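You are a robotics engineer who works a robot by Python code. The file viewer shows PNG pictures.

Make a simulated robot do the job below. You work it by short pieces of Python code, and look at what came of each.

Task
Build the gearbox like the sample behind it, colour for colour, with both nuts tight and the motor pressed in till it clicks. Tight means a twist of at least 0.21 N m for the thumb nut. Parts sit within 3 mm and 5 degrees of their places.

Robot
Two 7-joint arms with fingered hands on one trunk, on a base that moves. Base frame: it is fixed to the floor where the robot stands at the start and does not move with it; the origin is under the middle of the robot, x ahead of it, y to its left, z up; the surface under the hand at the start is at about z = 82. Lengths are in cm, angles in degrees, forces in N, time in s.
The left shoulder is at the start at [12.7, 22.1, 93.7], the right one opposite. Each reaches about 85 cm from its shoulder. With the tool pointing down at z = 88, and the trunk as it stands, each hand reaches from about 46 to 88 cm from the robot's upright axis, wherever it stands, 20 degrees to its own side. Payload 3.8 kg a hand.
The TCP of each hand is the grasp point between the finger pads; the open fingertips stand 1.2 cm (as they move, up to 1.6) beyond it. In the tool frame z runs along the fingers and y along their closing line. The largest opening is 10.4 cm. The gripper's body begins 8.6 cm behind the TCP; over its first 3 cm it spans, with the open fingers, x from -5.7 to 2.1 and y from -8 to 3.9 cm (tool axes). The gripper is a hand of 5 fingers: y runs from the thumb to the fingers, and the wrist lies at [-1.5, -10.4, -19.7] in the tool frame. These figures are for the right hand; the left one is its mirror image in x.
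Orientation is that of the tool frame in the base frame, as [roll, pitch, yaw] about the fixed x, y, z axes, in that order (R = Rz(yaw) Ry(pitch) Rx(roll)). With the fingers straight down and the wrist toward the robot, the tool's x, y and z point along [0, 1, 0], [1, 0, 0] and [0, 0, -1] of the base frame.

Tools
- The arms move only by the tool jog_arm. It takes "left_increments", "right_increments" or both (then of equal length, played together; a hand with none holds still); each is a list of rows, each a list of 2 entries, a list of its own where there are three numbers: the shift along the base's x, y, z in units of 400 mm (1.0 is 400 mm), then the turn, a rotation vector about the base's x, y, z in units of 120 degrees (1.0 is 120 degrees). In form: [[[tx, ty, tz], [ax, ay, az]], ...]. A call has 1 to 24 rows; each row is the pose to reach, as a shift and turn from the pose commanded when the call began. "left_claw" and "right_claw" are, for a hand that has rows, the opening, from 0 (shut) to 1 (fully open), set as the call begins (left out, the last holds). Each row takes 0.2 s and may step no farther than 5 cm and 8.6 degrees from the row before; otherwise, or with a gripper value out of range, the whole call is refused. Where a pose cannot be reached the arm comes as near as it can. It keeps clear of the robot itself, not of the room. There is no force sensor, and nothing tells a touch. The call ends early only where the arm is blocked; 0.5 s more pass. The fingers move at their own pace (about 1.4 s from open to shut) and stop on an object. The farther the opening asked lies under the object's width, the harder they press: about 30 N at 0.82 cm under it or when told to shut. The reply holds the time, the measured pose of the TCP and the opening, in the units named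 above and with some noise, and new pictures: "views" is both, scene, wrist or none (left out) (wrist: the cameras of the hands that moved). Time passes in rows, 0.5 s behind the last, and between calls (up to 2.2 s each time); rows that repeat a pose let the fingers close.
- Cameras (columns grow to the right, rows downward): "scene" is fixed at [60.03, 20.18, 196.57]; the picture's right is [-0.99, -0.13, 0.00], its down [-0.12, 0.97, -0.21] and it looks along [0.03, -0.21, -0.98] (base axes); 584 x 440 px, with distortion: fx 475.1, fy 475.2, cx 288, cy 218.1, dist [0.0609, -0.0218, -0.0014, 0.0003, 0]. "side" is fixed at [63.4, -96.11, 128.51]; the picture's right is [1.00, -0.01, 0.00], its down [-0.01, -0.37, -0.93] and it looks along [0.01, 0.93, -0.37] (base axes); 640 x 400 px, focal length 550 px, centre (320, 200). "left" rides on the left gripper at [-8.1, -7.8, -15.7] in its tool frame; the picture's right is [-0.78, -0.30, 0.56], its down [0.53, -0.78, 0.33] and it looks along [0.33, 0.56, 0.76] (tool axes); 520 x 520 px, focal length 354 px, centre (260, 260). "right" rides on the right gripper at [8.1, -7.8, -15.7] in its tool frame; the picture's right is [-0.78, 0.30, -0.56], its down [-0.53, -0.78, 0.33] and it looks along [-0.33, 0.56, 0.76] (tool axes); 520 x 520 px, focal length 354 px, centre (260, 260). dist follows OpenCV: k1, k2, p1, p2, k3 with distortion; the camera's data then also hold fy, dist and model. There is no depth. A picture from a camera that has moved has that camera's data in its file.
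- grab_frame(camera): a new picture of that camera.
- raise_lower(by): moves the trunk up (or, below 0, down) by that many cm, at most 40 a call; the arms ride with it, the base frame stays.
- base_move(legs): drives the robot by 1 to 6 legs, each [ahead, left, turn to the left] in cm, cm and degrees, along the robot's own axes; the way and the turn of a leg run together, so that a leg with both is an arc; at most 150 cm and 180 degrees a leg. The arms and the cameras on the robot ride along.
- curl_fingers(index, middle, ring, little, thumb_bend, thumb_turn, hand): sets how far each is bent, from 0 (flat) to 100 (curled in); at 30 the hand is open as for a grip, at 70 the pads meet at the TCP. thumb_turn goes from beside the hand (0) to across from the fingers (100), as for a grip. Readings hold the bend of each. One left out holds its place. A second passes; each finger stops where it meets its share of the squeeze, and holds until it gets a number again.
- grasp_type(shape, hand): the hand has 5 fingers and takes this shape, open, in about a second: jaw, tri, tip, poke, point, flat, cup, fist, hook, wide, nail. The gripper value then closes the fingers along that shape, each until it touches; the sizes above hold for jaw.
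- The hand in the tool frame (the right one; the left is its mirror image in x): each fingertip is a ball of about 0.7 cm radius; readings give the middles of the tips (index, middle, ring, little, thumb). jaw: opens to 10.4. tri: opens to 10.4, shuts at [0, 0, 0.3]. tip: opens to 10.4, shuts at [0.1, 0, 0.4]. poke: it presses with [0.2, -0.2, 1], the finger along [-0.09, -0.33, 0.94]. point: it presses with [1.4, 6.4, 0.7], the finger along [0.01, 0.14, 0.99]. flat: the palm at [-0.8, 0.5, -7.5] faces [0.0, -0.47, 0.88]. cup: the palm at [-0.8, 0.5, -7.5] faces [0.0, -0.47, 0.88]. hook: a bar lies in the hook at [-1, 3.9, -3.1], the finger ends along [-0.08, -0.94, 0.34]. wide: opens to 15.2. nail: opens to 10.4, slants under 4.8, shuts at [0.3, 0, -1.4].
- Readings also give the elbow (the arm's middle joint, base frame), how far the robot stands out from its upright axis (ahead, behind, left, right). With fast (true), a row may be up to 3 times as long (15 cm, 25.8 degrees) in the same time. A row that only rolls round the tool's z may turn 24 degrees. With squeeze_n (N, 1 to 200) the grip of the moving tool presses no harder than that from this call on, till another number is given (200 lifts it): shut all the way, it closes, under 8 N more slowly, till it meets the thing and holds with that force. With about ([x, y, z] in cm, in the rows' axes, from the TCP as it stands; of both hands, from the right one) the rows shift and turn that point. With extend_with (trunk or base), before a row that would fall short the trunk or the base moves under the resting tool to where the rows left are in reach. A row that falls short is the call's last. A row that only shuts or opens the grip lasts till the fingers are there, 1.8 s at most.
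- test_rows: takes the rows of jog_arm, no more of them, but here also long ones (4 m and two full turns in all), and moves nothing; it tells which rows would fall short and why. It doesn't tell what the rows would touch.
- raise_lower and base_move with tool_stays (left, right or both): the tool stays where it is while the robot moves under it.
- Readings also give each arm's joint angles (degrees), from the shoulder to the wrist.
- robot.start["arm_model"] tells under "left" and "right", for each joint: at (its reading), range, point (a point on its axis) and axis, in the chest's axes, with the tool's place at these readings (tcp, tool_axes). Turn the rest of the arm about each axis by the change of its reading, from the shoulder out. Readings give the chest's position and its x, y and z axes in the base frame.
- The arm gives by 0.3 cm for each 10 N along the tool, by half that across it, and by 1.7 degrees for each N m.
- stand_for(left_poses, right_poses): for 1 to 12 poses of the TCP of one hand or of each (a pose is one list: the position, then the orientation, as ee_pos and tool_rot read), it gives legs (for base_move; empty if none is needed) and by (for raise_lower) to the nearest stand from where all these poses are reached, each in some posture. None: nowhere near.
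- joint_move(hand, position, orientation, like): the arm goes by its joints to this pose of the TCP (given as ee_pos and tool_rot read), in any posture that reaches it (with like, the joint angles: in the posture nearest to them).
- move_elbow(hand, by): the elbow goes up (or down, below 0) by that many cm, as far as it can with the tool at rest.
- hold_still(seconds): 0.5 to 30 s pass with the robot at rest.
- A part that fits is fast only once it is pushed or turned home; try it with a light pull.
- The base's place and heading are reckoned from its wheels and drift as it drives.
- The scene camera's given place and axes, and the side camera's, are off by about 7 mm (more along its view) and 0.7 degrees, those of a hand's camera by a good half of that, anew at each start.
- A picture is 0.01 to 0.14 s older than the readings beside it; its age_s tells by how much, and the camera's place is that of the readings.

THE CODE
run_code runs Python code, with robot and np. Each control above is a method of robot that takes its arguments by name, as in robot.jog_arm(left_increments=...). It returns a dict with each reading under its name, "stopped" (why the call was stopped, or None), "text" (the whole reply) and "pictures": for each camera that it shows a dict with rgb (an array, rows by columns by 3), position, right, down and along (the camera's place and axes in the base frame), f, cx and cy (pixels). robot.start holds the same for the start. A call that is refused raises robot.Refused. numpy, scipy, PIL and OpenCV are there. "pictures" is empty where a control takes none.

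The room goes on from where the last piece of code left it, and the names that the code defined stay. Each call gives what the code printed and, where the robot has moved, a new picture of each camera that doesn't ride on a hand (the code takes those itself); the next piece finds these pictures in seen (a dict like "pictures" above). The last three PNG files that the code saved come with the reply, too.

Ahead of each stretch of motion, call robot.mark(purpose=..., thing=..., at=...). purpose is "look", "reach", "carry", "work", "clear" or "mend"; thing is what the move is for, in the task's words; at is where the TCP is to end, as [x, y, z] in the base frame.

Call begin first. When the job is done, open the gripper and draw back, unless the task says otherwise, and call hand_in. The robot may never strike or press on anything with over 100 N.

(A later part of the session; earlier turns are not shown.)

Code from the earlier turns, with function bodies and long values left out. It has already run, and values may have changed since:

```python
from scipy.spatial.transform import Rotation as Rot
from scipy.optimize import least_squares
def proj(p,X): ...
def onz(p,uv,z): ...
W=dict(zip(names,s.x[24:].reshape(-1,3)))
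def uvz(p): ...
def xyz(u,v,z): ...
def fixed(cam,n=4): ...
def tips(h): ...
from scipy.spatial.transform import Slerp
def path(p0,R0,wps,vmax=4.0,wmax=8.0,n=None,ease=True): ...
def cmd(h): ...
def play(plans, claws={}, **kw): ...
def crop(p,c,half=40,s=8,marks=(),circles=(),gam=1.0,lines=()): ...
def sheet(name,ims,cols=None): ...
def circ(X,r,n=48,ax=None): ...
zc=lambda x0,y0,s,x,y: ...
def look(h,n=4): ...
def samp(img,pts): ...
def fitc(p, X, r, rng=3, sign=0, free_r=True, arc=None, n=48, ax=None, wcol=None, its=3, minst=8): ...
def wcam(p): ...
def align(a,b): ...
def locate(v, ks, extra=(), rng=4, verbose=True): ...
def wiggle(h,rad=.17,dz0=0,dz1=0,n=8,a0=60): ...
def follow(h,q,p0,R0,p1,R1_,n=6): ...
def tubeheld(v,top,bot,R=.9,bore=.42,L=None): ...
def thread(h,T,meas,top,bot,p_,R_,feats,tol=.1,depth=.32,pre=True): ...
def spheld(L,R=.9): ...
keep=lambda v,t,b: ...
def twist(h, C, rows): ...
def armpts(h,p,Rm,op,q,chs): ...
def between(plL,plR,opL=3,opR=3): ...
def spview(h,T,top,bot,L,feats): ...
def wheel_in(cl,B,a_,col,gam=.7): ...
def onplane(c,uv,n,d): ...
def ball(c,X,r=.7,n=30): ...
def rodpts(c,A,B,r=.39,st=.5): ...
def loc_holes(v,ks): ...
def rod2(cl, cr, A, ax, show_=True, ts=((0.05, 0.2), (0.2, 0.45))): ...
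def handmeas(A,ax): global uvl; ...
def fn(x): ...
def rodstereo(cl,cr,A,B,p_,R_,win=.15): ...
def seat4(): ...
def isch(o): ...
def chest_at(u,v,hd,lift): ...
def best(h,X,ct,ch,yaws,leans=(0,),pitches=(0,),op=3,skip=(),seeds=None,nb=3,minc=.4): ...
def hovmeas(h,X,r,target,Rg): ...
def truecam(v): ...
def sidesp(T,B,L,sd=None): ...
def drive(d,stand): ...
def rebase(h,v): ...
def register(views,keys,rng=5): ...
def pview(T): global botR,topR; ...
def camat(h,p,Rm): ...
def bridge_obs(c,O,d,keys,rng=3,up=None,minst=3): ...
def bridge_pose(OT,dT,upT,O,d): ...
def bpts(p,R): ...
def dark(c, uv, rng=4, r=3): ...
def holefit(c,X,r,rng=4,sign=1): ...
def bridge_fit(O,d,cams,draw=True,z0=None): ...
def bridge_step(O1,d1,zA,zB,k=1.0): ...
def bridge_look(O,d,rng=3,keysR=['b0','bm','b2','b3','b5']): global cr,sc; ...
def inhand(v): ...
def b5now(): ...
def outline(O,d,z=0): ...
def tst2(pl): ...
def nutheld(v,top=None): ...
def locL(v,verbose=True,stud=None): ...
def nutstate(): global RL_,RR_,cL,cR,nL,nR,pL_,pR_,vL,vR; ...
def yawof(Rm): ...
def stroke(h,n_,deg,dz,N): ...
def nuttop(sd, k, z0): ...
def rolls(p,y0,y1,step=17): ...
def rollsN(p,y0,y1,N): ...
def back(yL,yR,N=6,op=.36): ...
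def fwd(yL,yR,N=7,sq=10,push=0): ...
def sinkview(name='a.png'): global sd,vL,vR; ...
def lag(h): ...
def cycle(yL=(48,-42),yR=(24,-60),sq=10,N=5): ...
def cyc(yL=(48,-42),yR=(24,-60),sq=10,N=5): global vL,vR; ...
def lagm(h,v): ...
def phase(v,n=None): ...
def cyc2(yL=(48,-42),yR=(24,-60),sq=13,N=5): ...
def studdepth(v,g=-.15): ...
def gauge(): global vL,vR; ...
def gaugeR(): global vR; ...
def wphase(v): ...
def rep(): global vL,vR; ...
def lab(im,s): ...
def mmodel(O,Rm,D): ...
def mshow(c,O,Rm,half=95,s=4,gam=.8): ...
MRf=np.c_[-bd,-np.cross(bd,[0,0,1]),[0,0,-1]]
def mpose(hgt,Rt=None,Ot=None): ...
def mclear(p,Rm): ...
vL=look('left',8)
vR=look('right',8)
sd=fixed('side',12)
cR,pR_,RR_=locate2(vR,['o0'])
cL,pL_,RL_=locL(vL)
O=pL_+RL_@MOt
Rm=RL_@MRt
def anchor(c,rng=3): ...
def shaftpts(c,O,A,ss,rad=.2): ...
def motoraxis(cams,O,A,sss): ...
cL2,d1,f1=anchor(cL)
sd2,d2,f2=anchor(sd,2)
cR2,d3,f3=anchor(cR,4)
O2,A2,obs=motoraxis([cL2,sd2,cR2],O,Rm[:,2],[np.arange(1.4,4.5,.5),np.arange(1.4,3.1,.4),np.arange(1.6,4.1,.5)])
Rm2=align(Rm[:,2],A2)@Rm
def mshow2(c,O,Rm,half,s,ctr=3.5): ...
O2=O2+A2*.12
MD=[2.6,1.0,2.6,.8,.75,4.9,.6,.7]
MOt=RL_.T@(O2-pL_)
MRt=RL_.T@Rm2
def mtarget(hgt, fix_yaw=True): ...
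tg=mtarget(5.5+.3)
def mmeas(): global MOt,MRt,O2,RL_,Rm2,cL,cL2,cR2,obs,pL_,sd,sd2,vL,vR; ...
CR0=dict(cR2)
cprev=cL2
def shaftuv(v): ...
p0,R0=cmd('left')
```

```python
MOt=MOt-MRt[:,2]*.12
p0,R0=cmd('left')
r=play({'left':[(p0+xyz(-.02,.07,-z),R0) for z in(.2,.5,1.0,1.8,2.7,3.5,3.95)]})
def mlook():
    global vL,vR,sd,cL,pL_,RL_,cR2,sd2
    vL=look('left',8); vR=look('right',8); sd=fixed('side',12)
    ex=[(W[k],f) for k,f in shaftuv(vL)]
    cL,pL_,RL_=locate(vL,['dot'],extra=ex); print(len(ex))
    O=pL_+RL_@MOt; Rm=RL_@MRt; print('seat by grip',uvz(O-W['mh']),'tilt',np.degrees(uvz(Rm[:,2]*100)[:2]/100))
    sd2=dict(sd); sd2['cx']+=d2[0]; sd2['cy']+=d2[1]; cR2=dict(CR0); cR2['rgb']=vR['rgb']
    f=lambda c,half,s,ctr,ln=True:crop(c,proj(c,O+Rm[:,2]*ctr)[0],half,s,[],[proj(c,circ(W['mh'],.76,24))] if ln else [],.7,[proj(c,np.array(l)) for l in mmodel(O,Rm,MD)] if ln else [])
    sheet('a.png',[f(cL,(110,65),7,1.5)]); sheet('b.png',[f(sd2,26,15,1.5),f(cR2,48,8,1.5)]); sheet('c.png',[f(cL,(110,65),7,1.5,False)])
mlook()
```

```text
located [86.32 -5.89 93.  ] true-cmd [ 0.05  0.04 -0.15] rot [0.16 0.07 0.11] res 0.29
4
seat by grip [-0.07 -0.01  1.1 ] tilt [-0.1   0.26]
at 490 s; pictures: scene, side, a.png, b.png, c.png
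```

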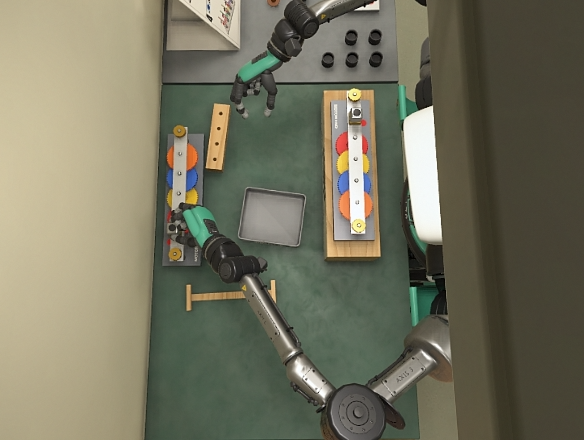

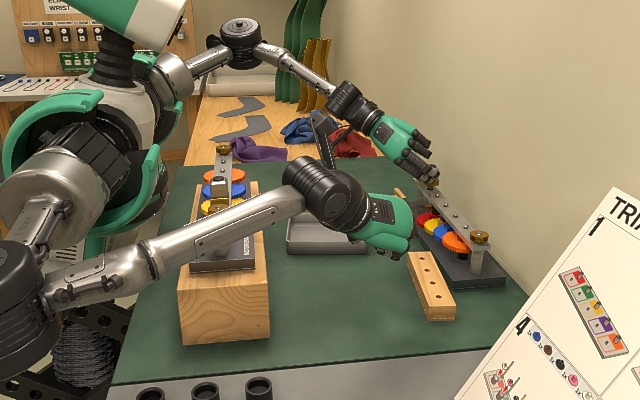

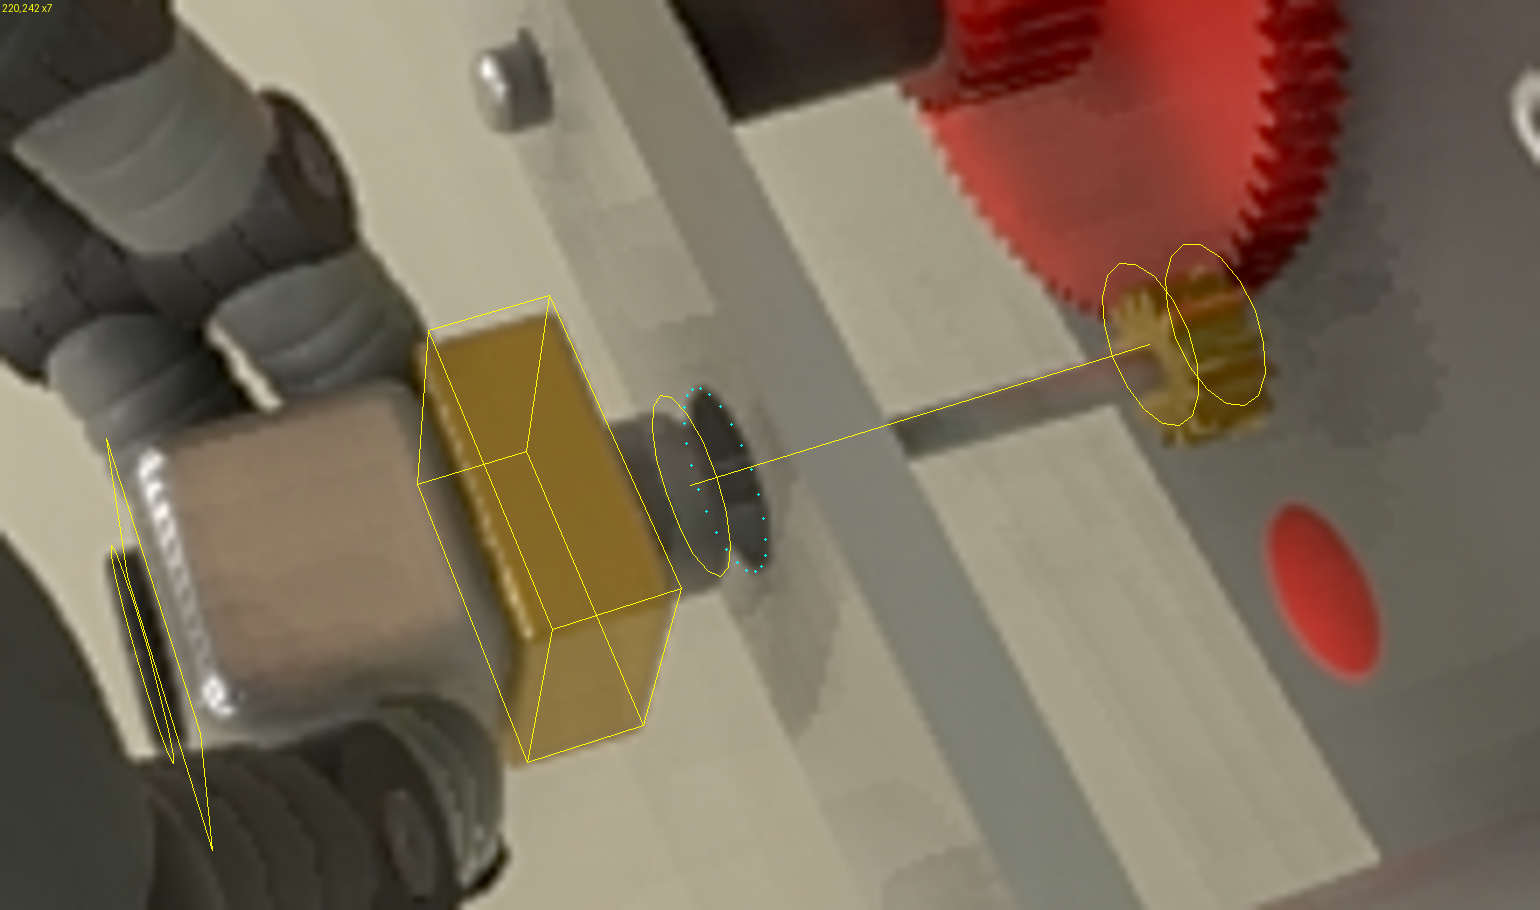

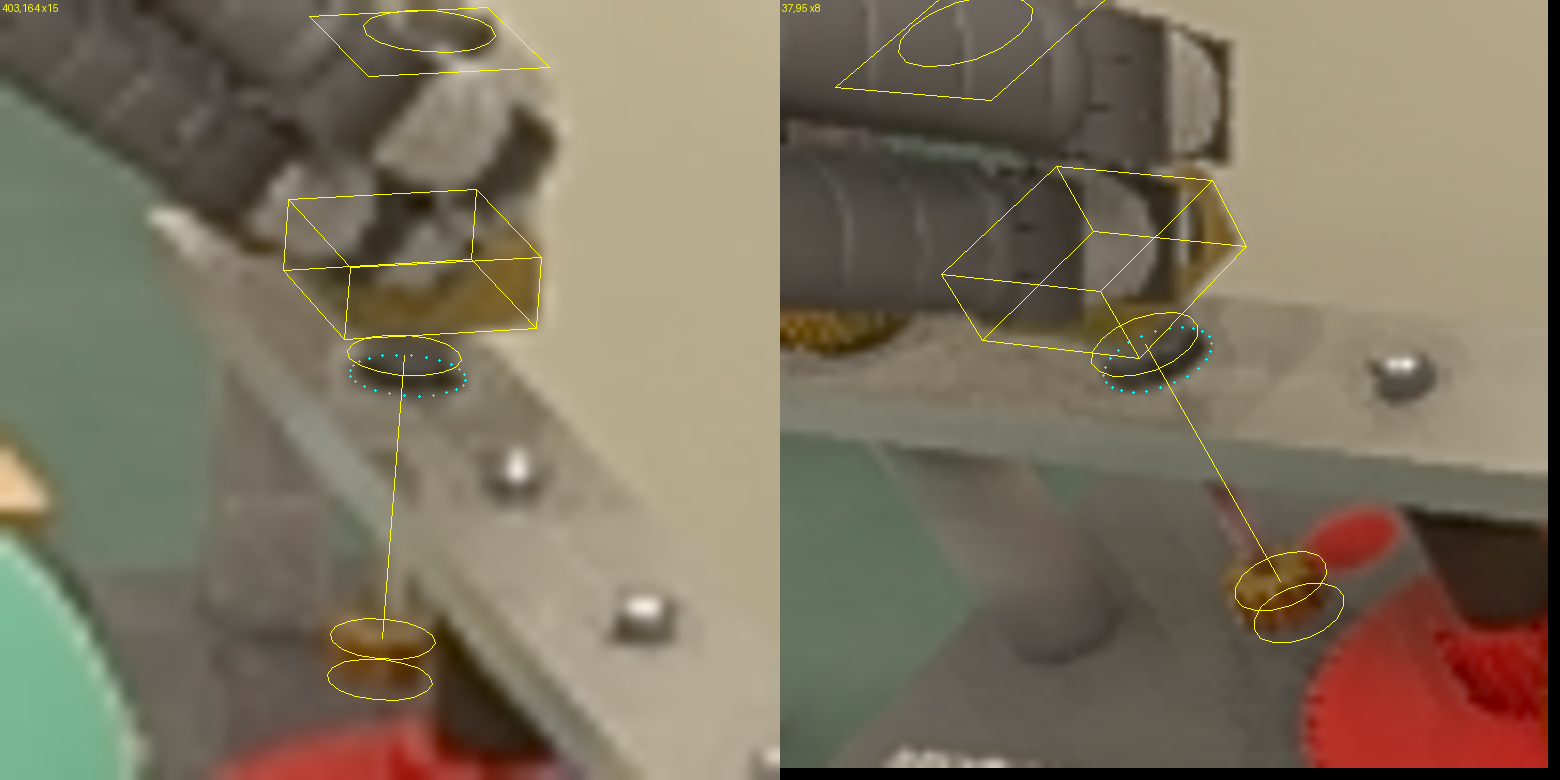

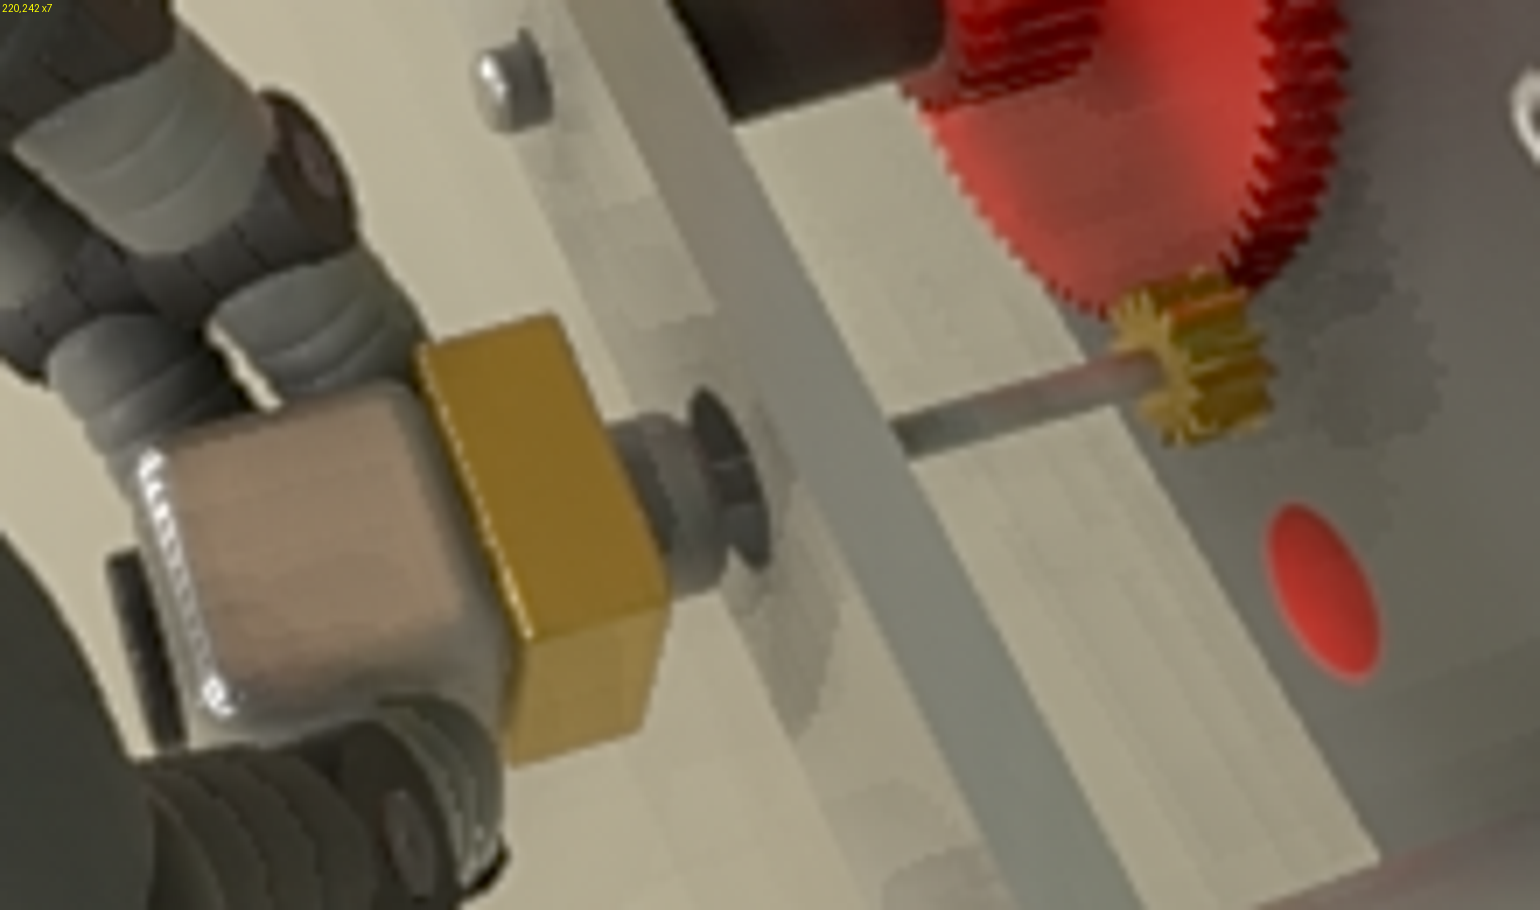

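```python
O=pL_+RL_@MOt; Rm=RL_@MRt
def mfit(ptobs,O,Rm,sh=()):
    def mk(x): return O+xyz(*x[:3]),Rot.from_rotvec(xyz(*x[3:])).as_matrix()@Rm
    def fn(x):
        O2,R2_=mk(x)
        return np.r_[np.ravel([(proj(c,O2+R2_@np.array(m))[0]-uv)/sg for c,m,uv,sg in ptobs]),[(proj(c,O2+R2_[:,2]*s)[0]-P)@N/.2 for c,(s,P,N,k) in sh],x[:3]/.3,x[3:]/.05]
    s=least_squares(fn,np.zeros(6),loss='soft_l1'); O2,R2_=mk(s.x); print('res',np.round(s.fun[:-6],1))
    print('seat',uvz(O2-W['mh']),'tip',uvz(O2+R2_[:,2]*5.5-W['mh']),'rot from upright',uvz(Rot.from_matrix(R2_@MRf.T).as_rotvec(degrees=True)))
    return O2,R2_
zL=lambda x,y:np.array(zc(220,242,7,x,y))
h_=1.27
# which model corners are seen
for a,b in((1,1),(1,-1),(-1,-1),(-1,1)): print(a,b,(proj(cL,O+Rm@np.array([a*h_,b*h_,0]))[0]-[220,242]+.5)*7)
po=[(cL,(h_,h_,0),zL(553,315),.5),(cL,(-h_,h_,0),zL(668,600),.5),(cL,(-h_,-h_,0),zL(640,729),.5),(cL,(h_,h_,-1.03),zL(421,349),.5),(cL,(-h_,h_,-1.03),zL(531,640),.5),(cL,(-h_,-h_,-1.03),zL(513,768),.5),
    (cL,(0,0,4.9),zL(1158,366),.5),(cR2,(0,0,5.2),np.array(zc(37,95,8,492,595)),.4),(sd2,(0,0,5.2),np.array(zc(403,164,15,376,660)),.3)]
sh=[(cL,o) for o in shaftpts(cL,O+xyz(0,.15,0),Rm[:,2],[3.0,3.4,3.8])]
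O2,Rm2=mfit(po,O,Rm,sh)
f=lambda c,half,s,ctr:crop(c,proj(c,O+Rm[:,2]*ctr)[0],half,s,[],[proj(c,circ(W['mh'],.76,24))],.7,[proj(c,np.array(l)) for l in mmodel(O2,Rm2,MD)])
sheet('a.png',[f(cL,(110,65),7,1.5)]); sheet('b.png',[f(sd2,26,15,1.5),f(cR2,48,8,1.5)]); tips('left')
```

```text
1 1 [550.39 300.19]
1 -1 [527.78 452.66]
-1 -1 [642.06 720.24]
-1 1 [679.72 587.03]
res [-1.  -0.7 -0.3  0.6 -0.5  1.   0.7 -0.8  0.2  0.2  1.2 -0.   0.4  0.2  1.1 -0.2 -0.4 -2.2 -0.1  0.  -0.2]
seat [0.04 0.03 1.12] tip [-0.1   0.25 -4.37] rot from upright [2.3  1.47 0.05]
[[-0.81, 1.68, 0.37], [0.84, 1.7, 0.45], [2.52, -0.48, -6.58], [3.72, -0.54, -7.1], [0.06, -1.76, 0.32]] [62.0, 62.0, 100.0, 100.0, 63.0, 100.0]
at 490 s; pictures: a.png, b.png
```

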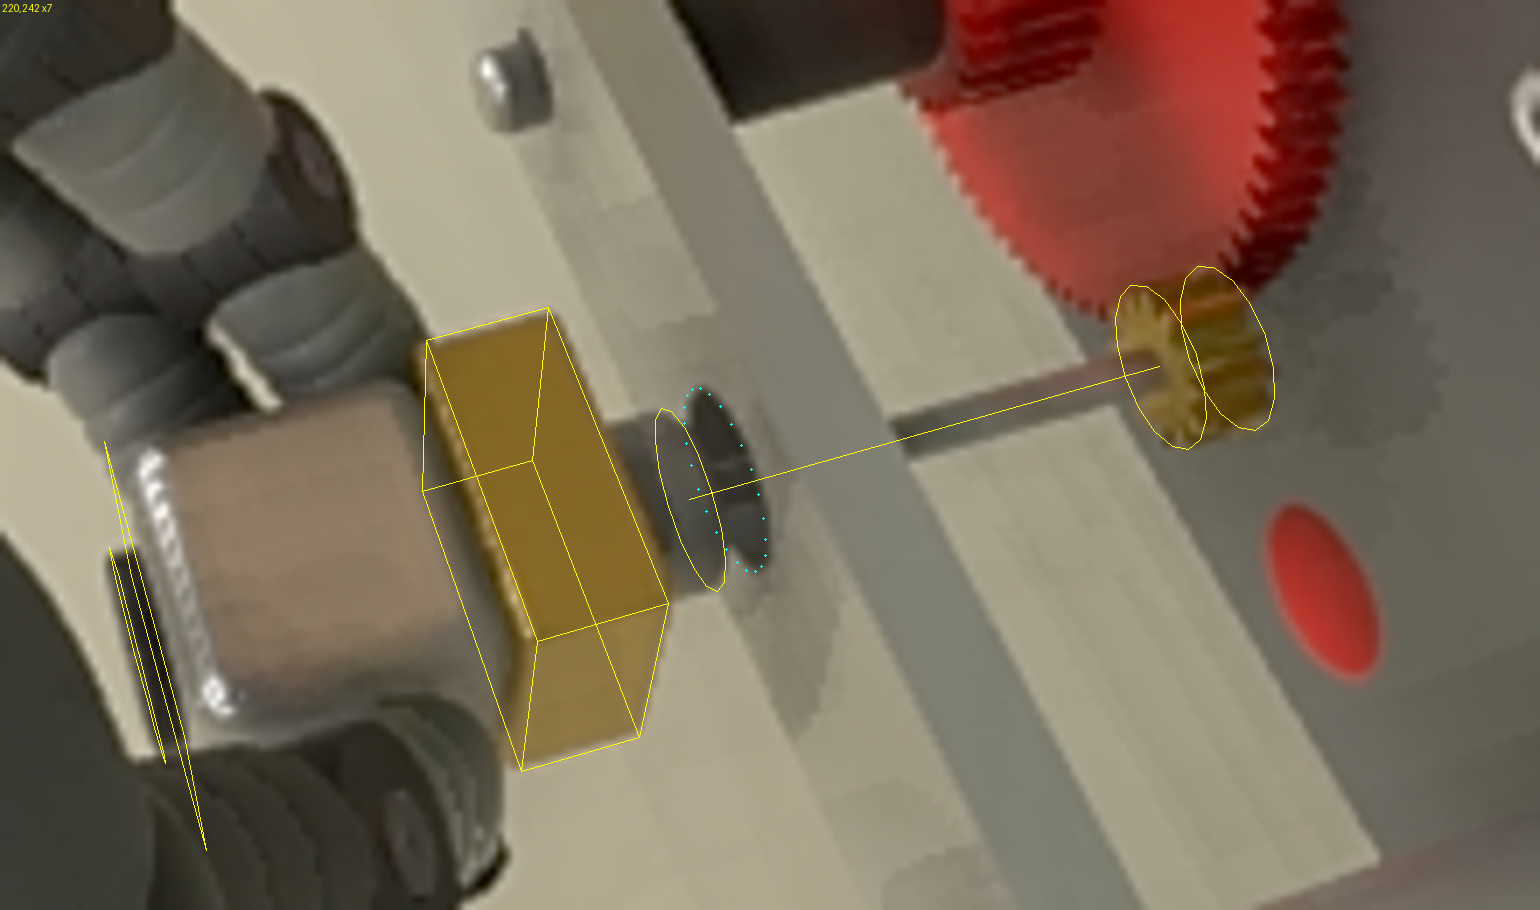

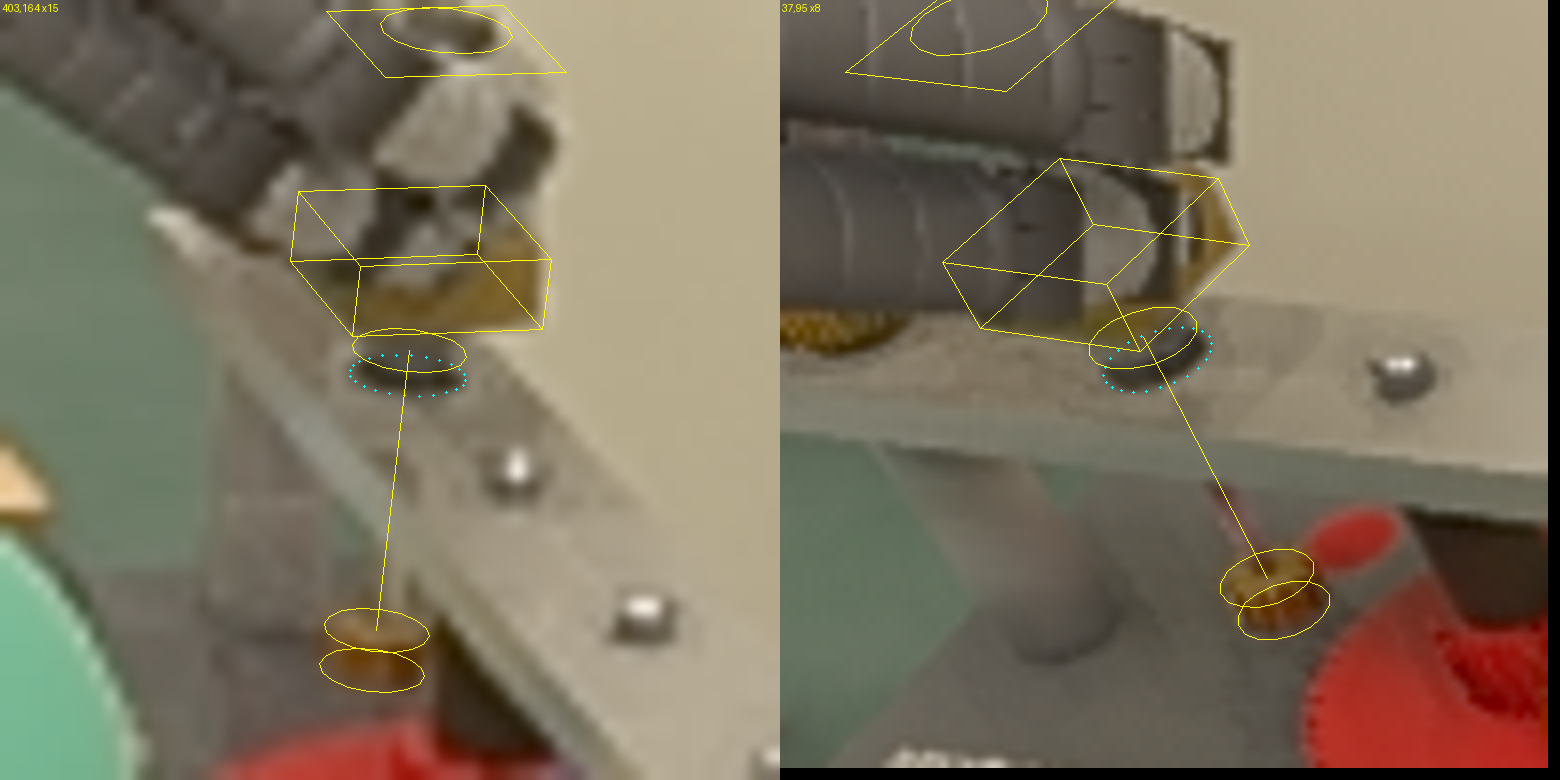

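```python
MOt=RL_.T@(O2+xyz(-.03,0,0)-pL_); MRt=RL_.T@Rot.from_rotvec(xyz(0,np.radians(-.5),0)).as_matrix()@Rm2
p0,R0=cmd('left'); C=p0+R0@(MOt+MRt[:,2]*.8); dR=Rot.from_rotvec(xyz(-1.7,-.8,0),degrees=True).as_matrix()
p1=C+dR@(p0-C)+xyz(0,-.06,0); R1_=dR@R0
r=play({'left':[((p0+p1)/2,Slerp([0,1],Rot.from_matrix([R0,R1_]))(.5).as_matrix()),(p1-[0,0,.05],R1_)]+[(p1-[0,0,z],R1_) for z in(.15,.27,.39,.5)]})
mlook(); tips('left')
```

```text
located [86.31 -5.83 92.56] true-cmd [ 0.09  0.07 -0.09] rot [0.09 0.01 0.1 ] res 0.26
4
seat by grip [0.03 0.02 0.69] tilt [-0.11  0.52]
[[-0.81, 1.68, 0.37], [0.84, 1.7, 0.45], [2.52, -0.48, -6.58], [3.72, -0.54, -7.1], [0.06, -1.76, 0.32]] [62.0, 63.0, 100.0, 100.0, 63.0, 100.0]
at 492 s; pictures: scene, side, a.png, b.png, c.png
```

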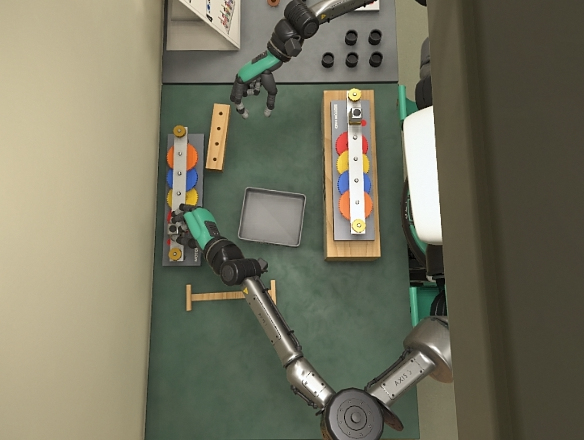

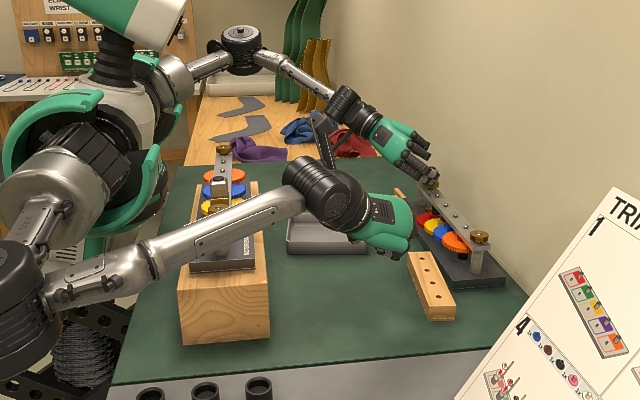

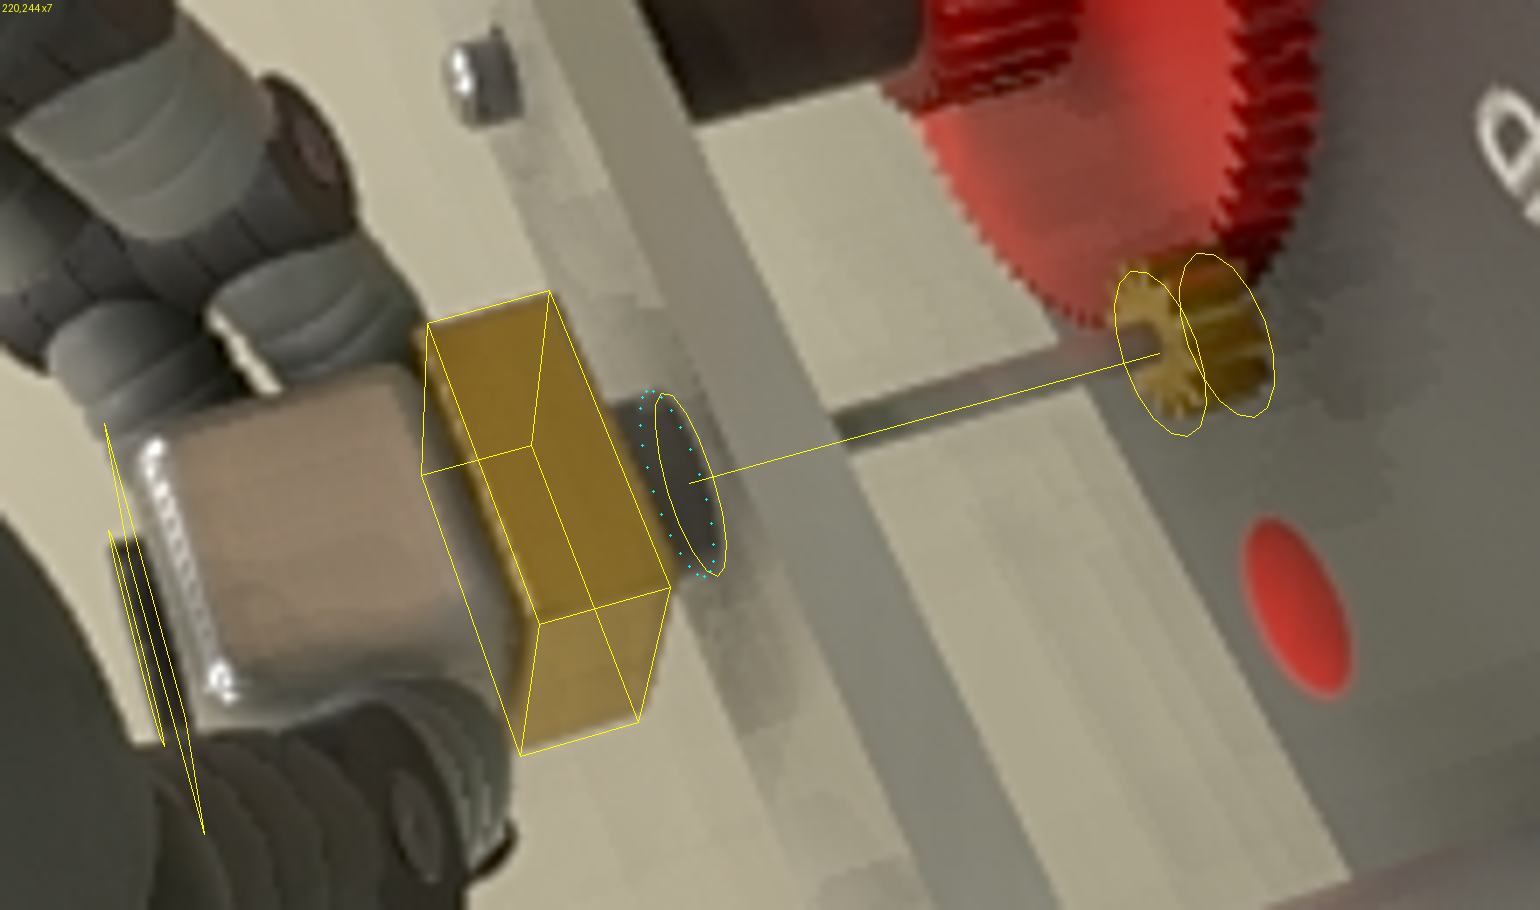

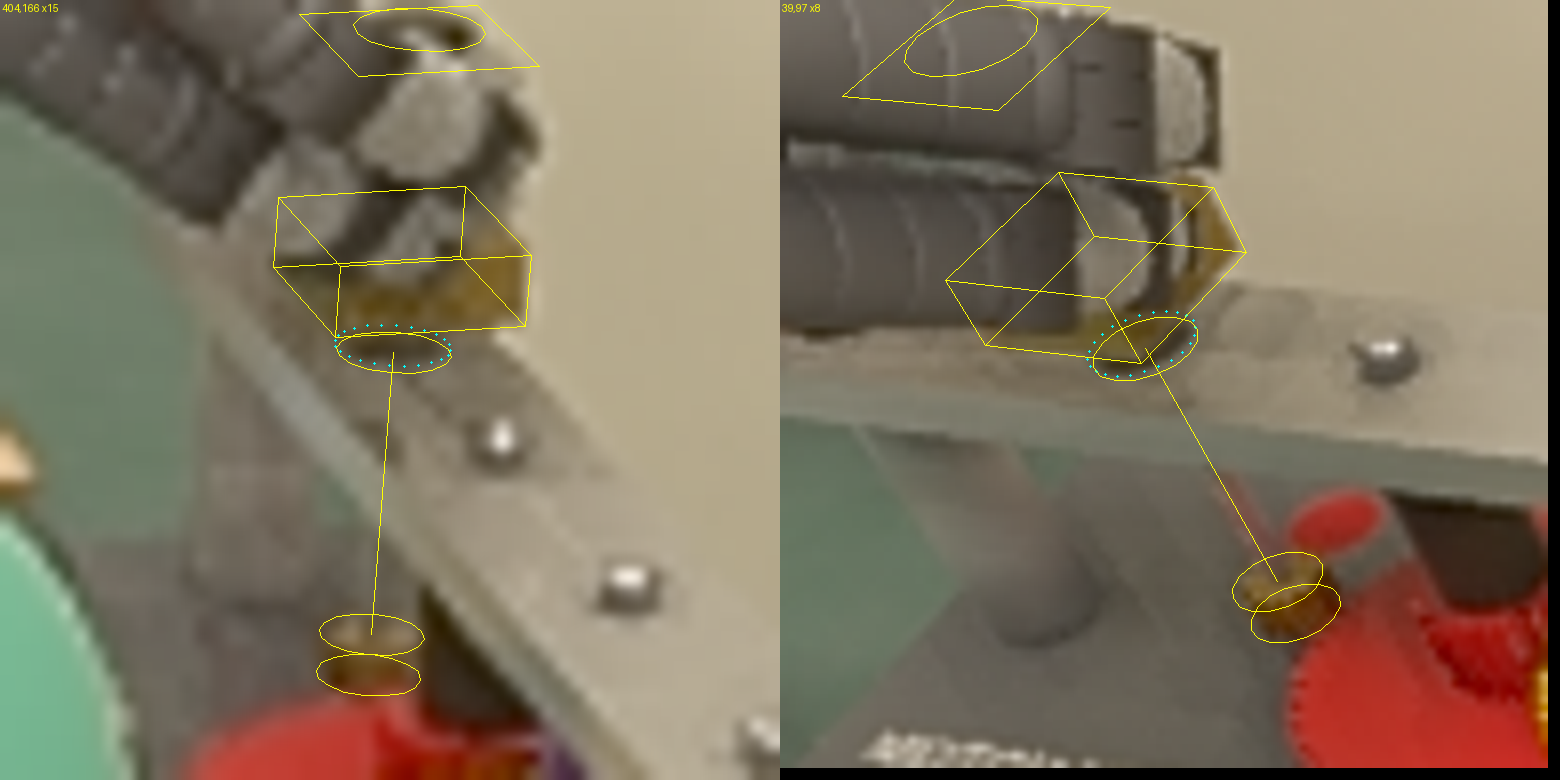

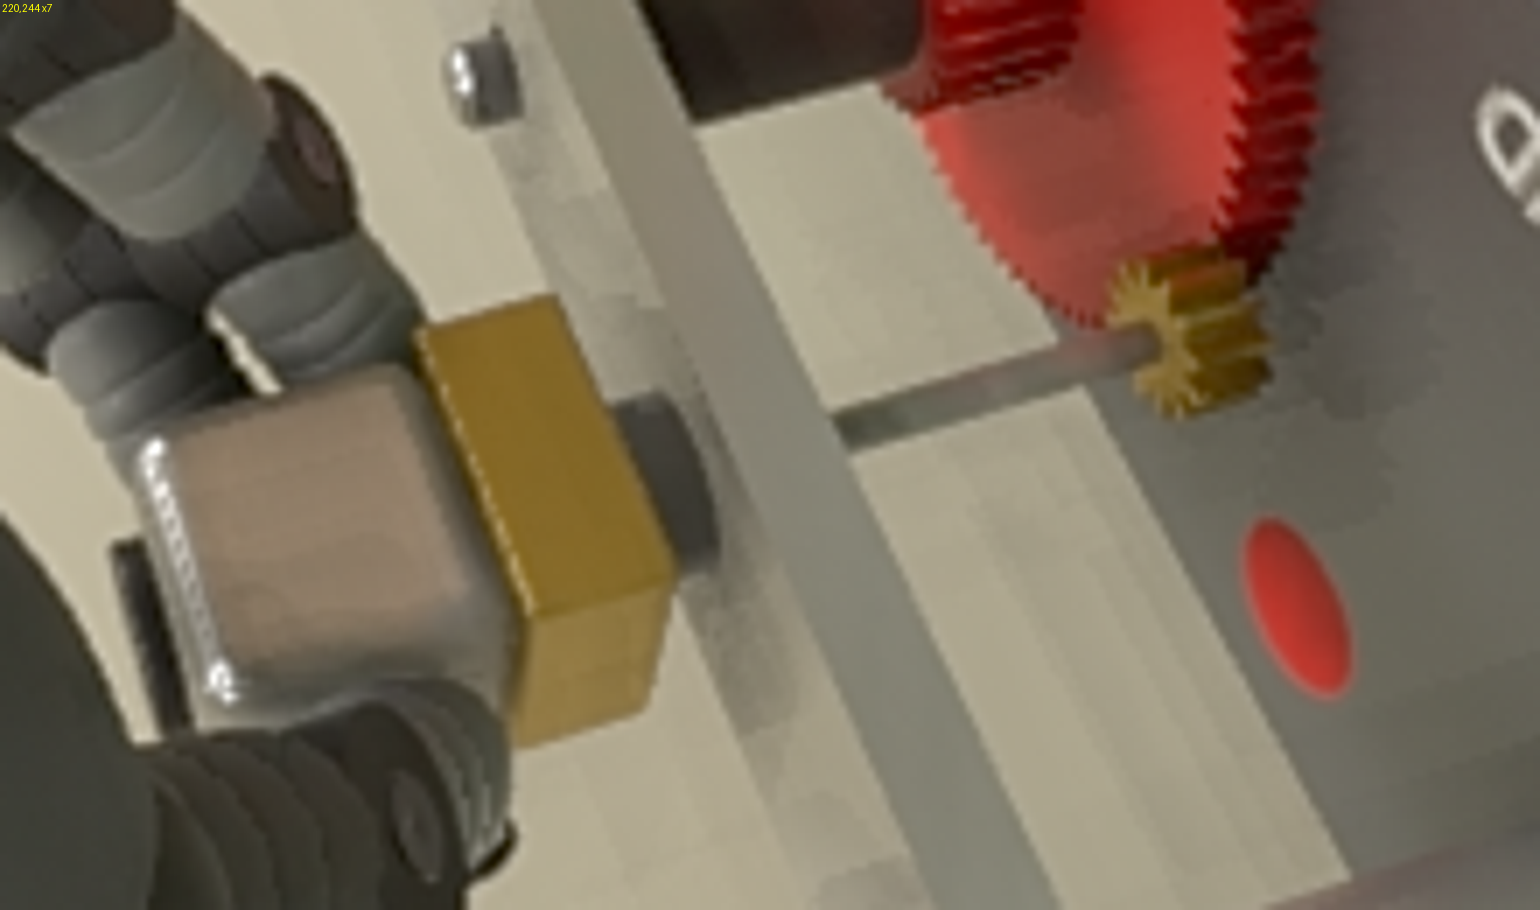

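```python
p0,R0=cmd('left')
robot.mark(purpose='work',thing='motor',at=[float(x) for x in p0-[0,0,1.0]])
r=play({'left':[(p0-[0,0,z],R0) for z in(.08,.18,.28,.38,.48,.58)]},squeeze_n=24)
mlook(); tips('left')
```

```text
located [86.32 -5.86 92.01] true-cmd [ 0.1   0.04 -0.05] rot [ 0.08 -0.06  0.09] res 0.31
4
seat by grip [ 0.05 -0.01  0.14] tilt [-0.05  0.52]
[[-0.95, 1.62, 0.48], [0.84, 1.7, 0.45], [2.48, -0.36, -6.5], [3.72, -0.54, -7.1], [-0.04, -1.77, 0.36]] [63.0, 63.0, 100.0, 100.0, 63.0, 100.0]
at 493 s; pictures: scene, side, a.png, b.png, c.png
```

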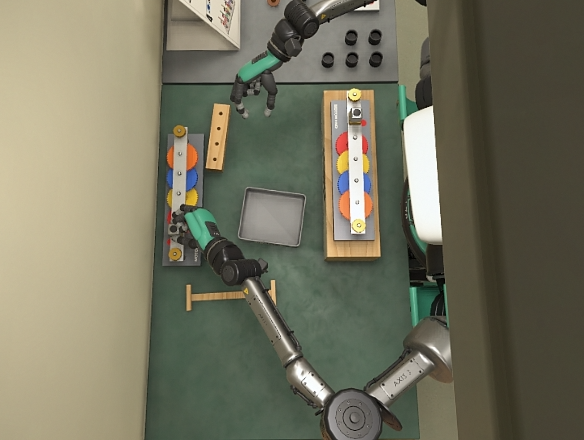

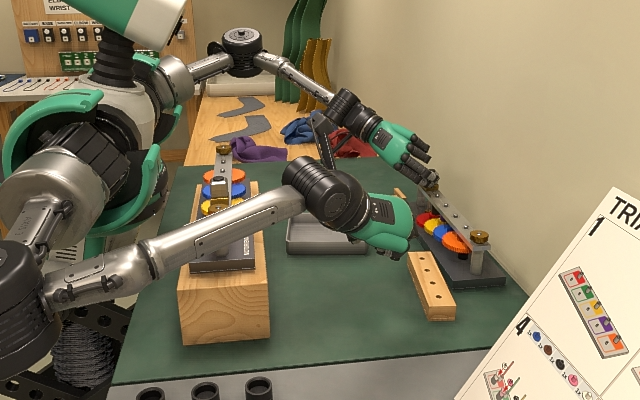

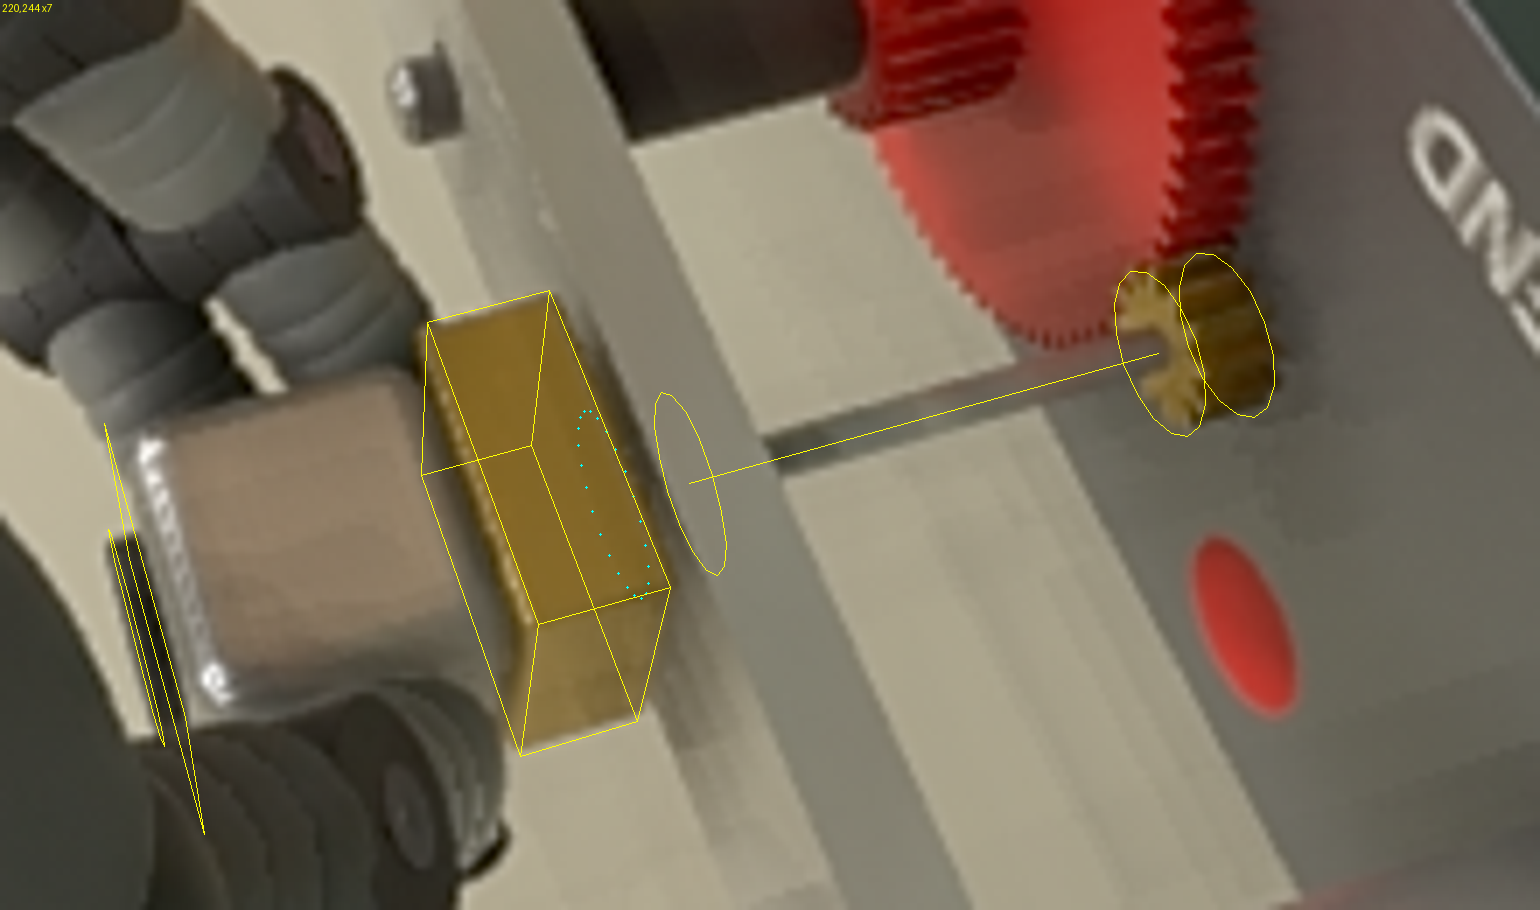

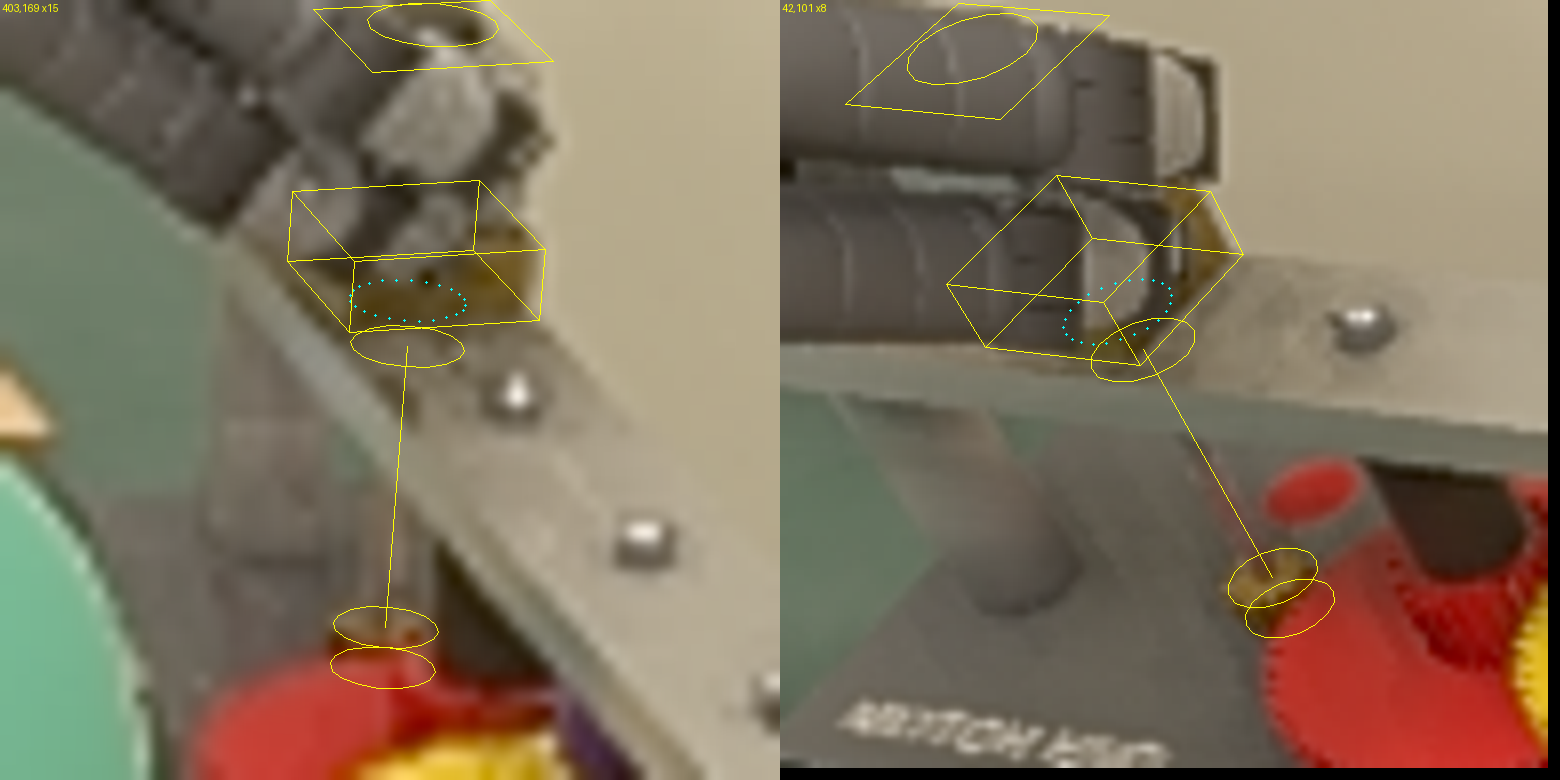

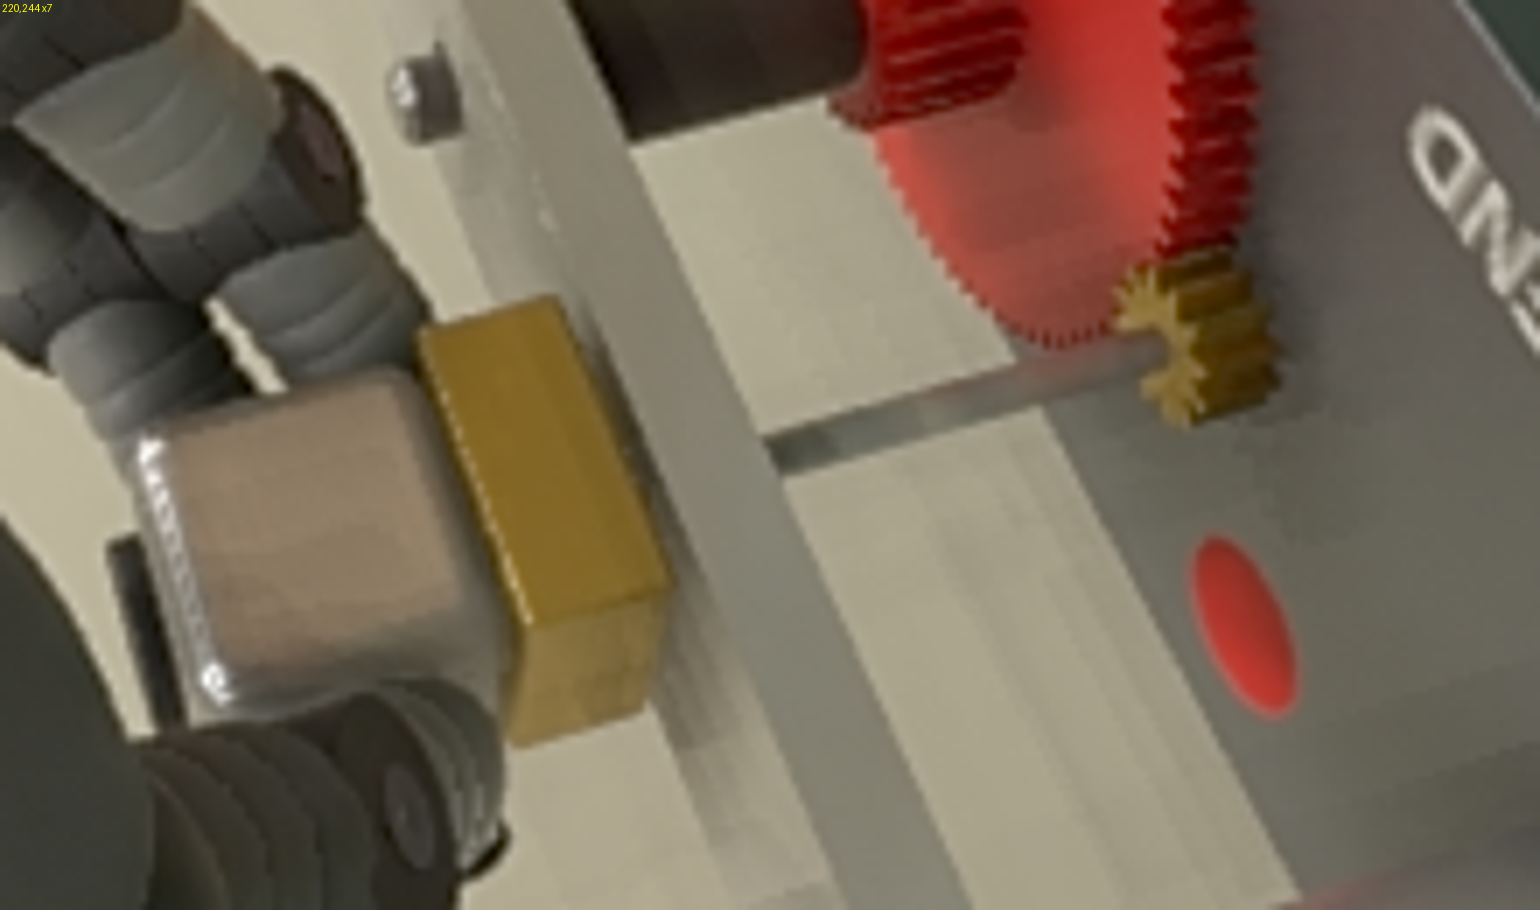

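```python
vpre=vL; cpre=cL
p0,R0=cmd('left'); PP=p0.copy()
r=play({'left':[(p0-[0,0,z],R0) for z in(.1,.22,.34,.46,.58,.7)]})
mlook(); tips('left')
def mshift(c0,c1,O,Rm):
    # how far the motor has moved in the world between two located left pictures, from its corner patches
    out=[]
    for m in[(-1.27,1.27,-1.0),(1.27,1.27,-1.0),(-1.27,1.27,0),(0,0,5.0),(-.3,.8,-3.7)]:
        X=O+Rm@np.array(m); P0=proj(c0,X)[0]; P1=proj(c1,X)[0]
        g=np.array([(x,y) for x in np.arange(-6,6.1,.7) for y in np.arange(-6,6.1,.7)]); a=samp(c0['rgb'].astype(float),P0+g); a=(a-a.mean(0)).ravel()
        def sc_(d): b=samp(c1['rgb'].astype(float),P1+d+g); b=(b-b.mean(0)).ravel(); return -(a@b)/np.linalg.norm(a)/np.linalg.norm(b)
        d=min([np.array((x,y),float) for x in range(-9,10) for y in range(-5,6)],key=sc_)
        d=min([d+(x,y) for x in np.arange(-.8,.81,.1) for y in np.arange(-.8,.81,.1)],key=sc_)
        b=proj(c1,X+[0,0,1])[0]-P1; n=np.array([-b[1],b[0]]); out.append((round(float(d@b/(b@b)),2),round(float(d@n/(b@b)),2),round(-sc_(d),2)))
    return out
Opre=W['mh']+[0,0,.14]; print(mshift(cpre,cL,Opre,MRf))
```

```text
located [86.32 -5.86 91.82] true-cmd [0.1  0.03 0.46] rot [-0.05 -0.46  0.13] res 0.41
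4
seat by grip [ 0.07 -0.02 -0.04] tilt [0.35 0.38]
[[-0.79, 1.63, 0.35], [0.81, 1.68, 0.32], [2.48, -0.36, -6.5], [3.72, -0.54, -7.1], [0.11, -1.63, 0.34]] [64.0, 63.0, 100.0, 100.0, 63.0, 100.0]
[(-0.11, -0.03, np.float64(0.94)), (-0.16, -0.03, np.float64(0.99)), (-0.02, -0.05, np.float64(0.94)), (-0.08, -0.03, np.float64(0.97)), (-0.13, 0.19, np.float64(0.99))]
at 495 s; pictures: scene, side, a.png, b.png, c.png
```

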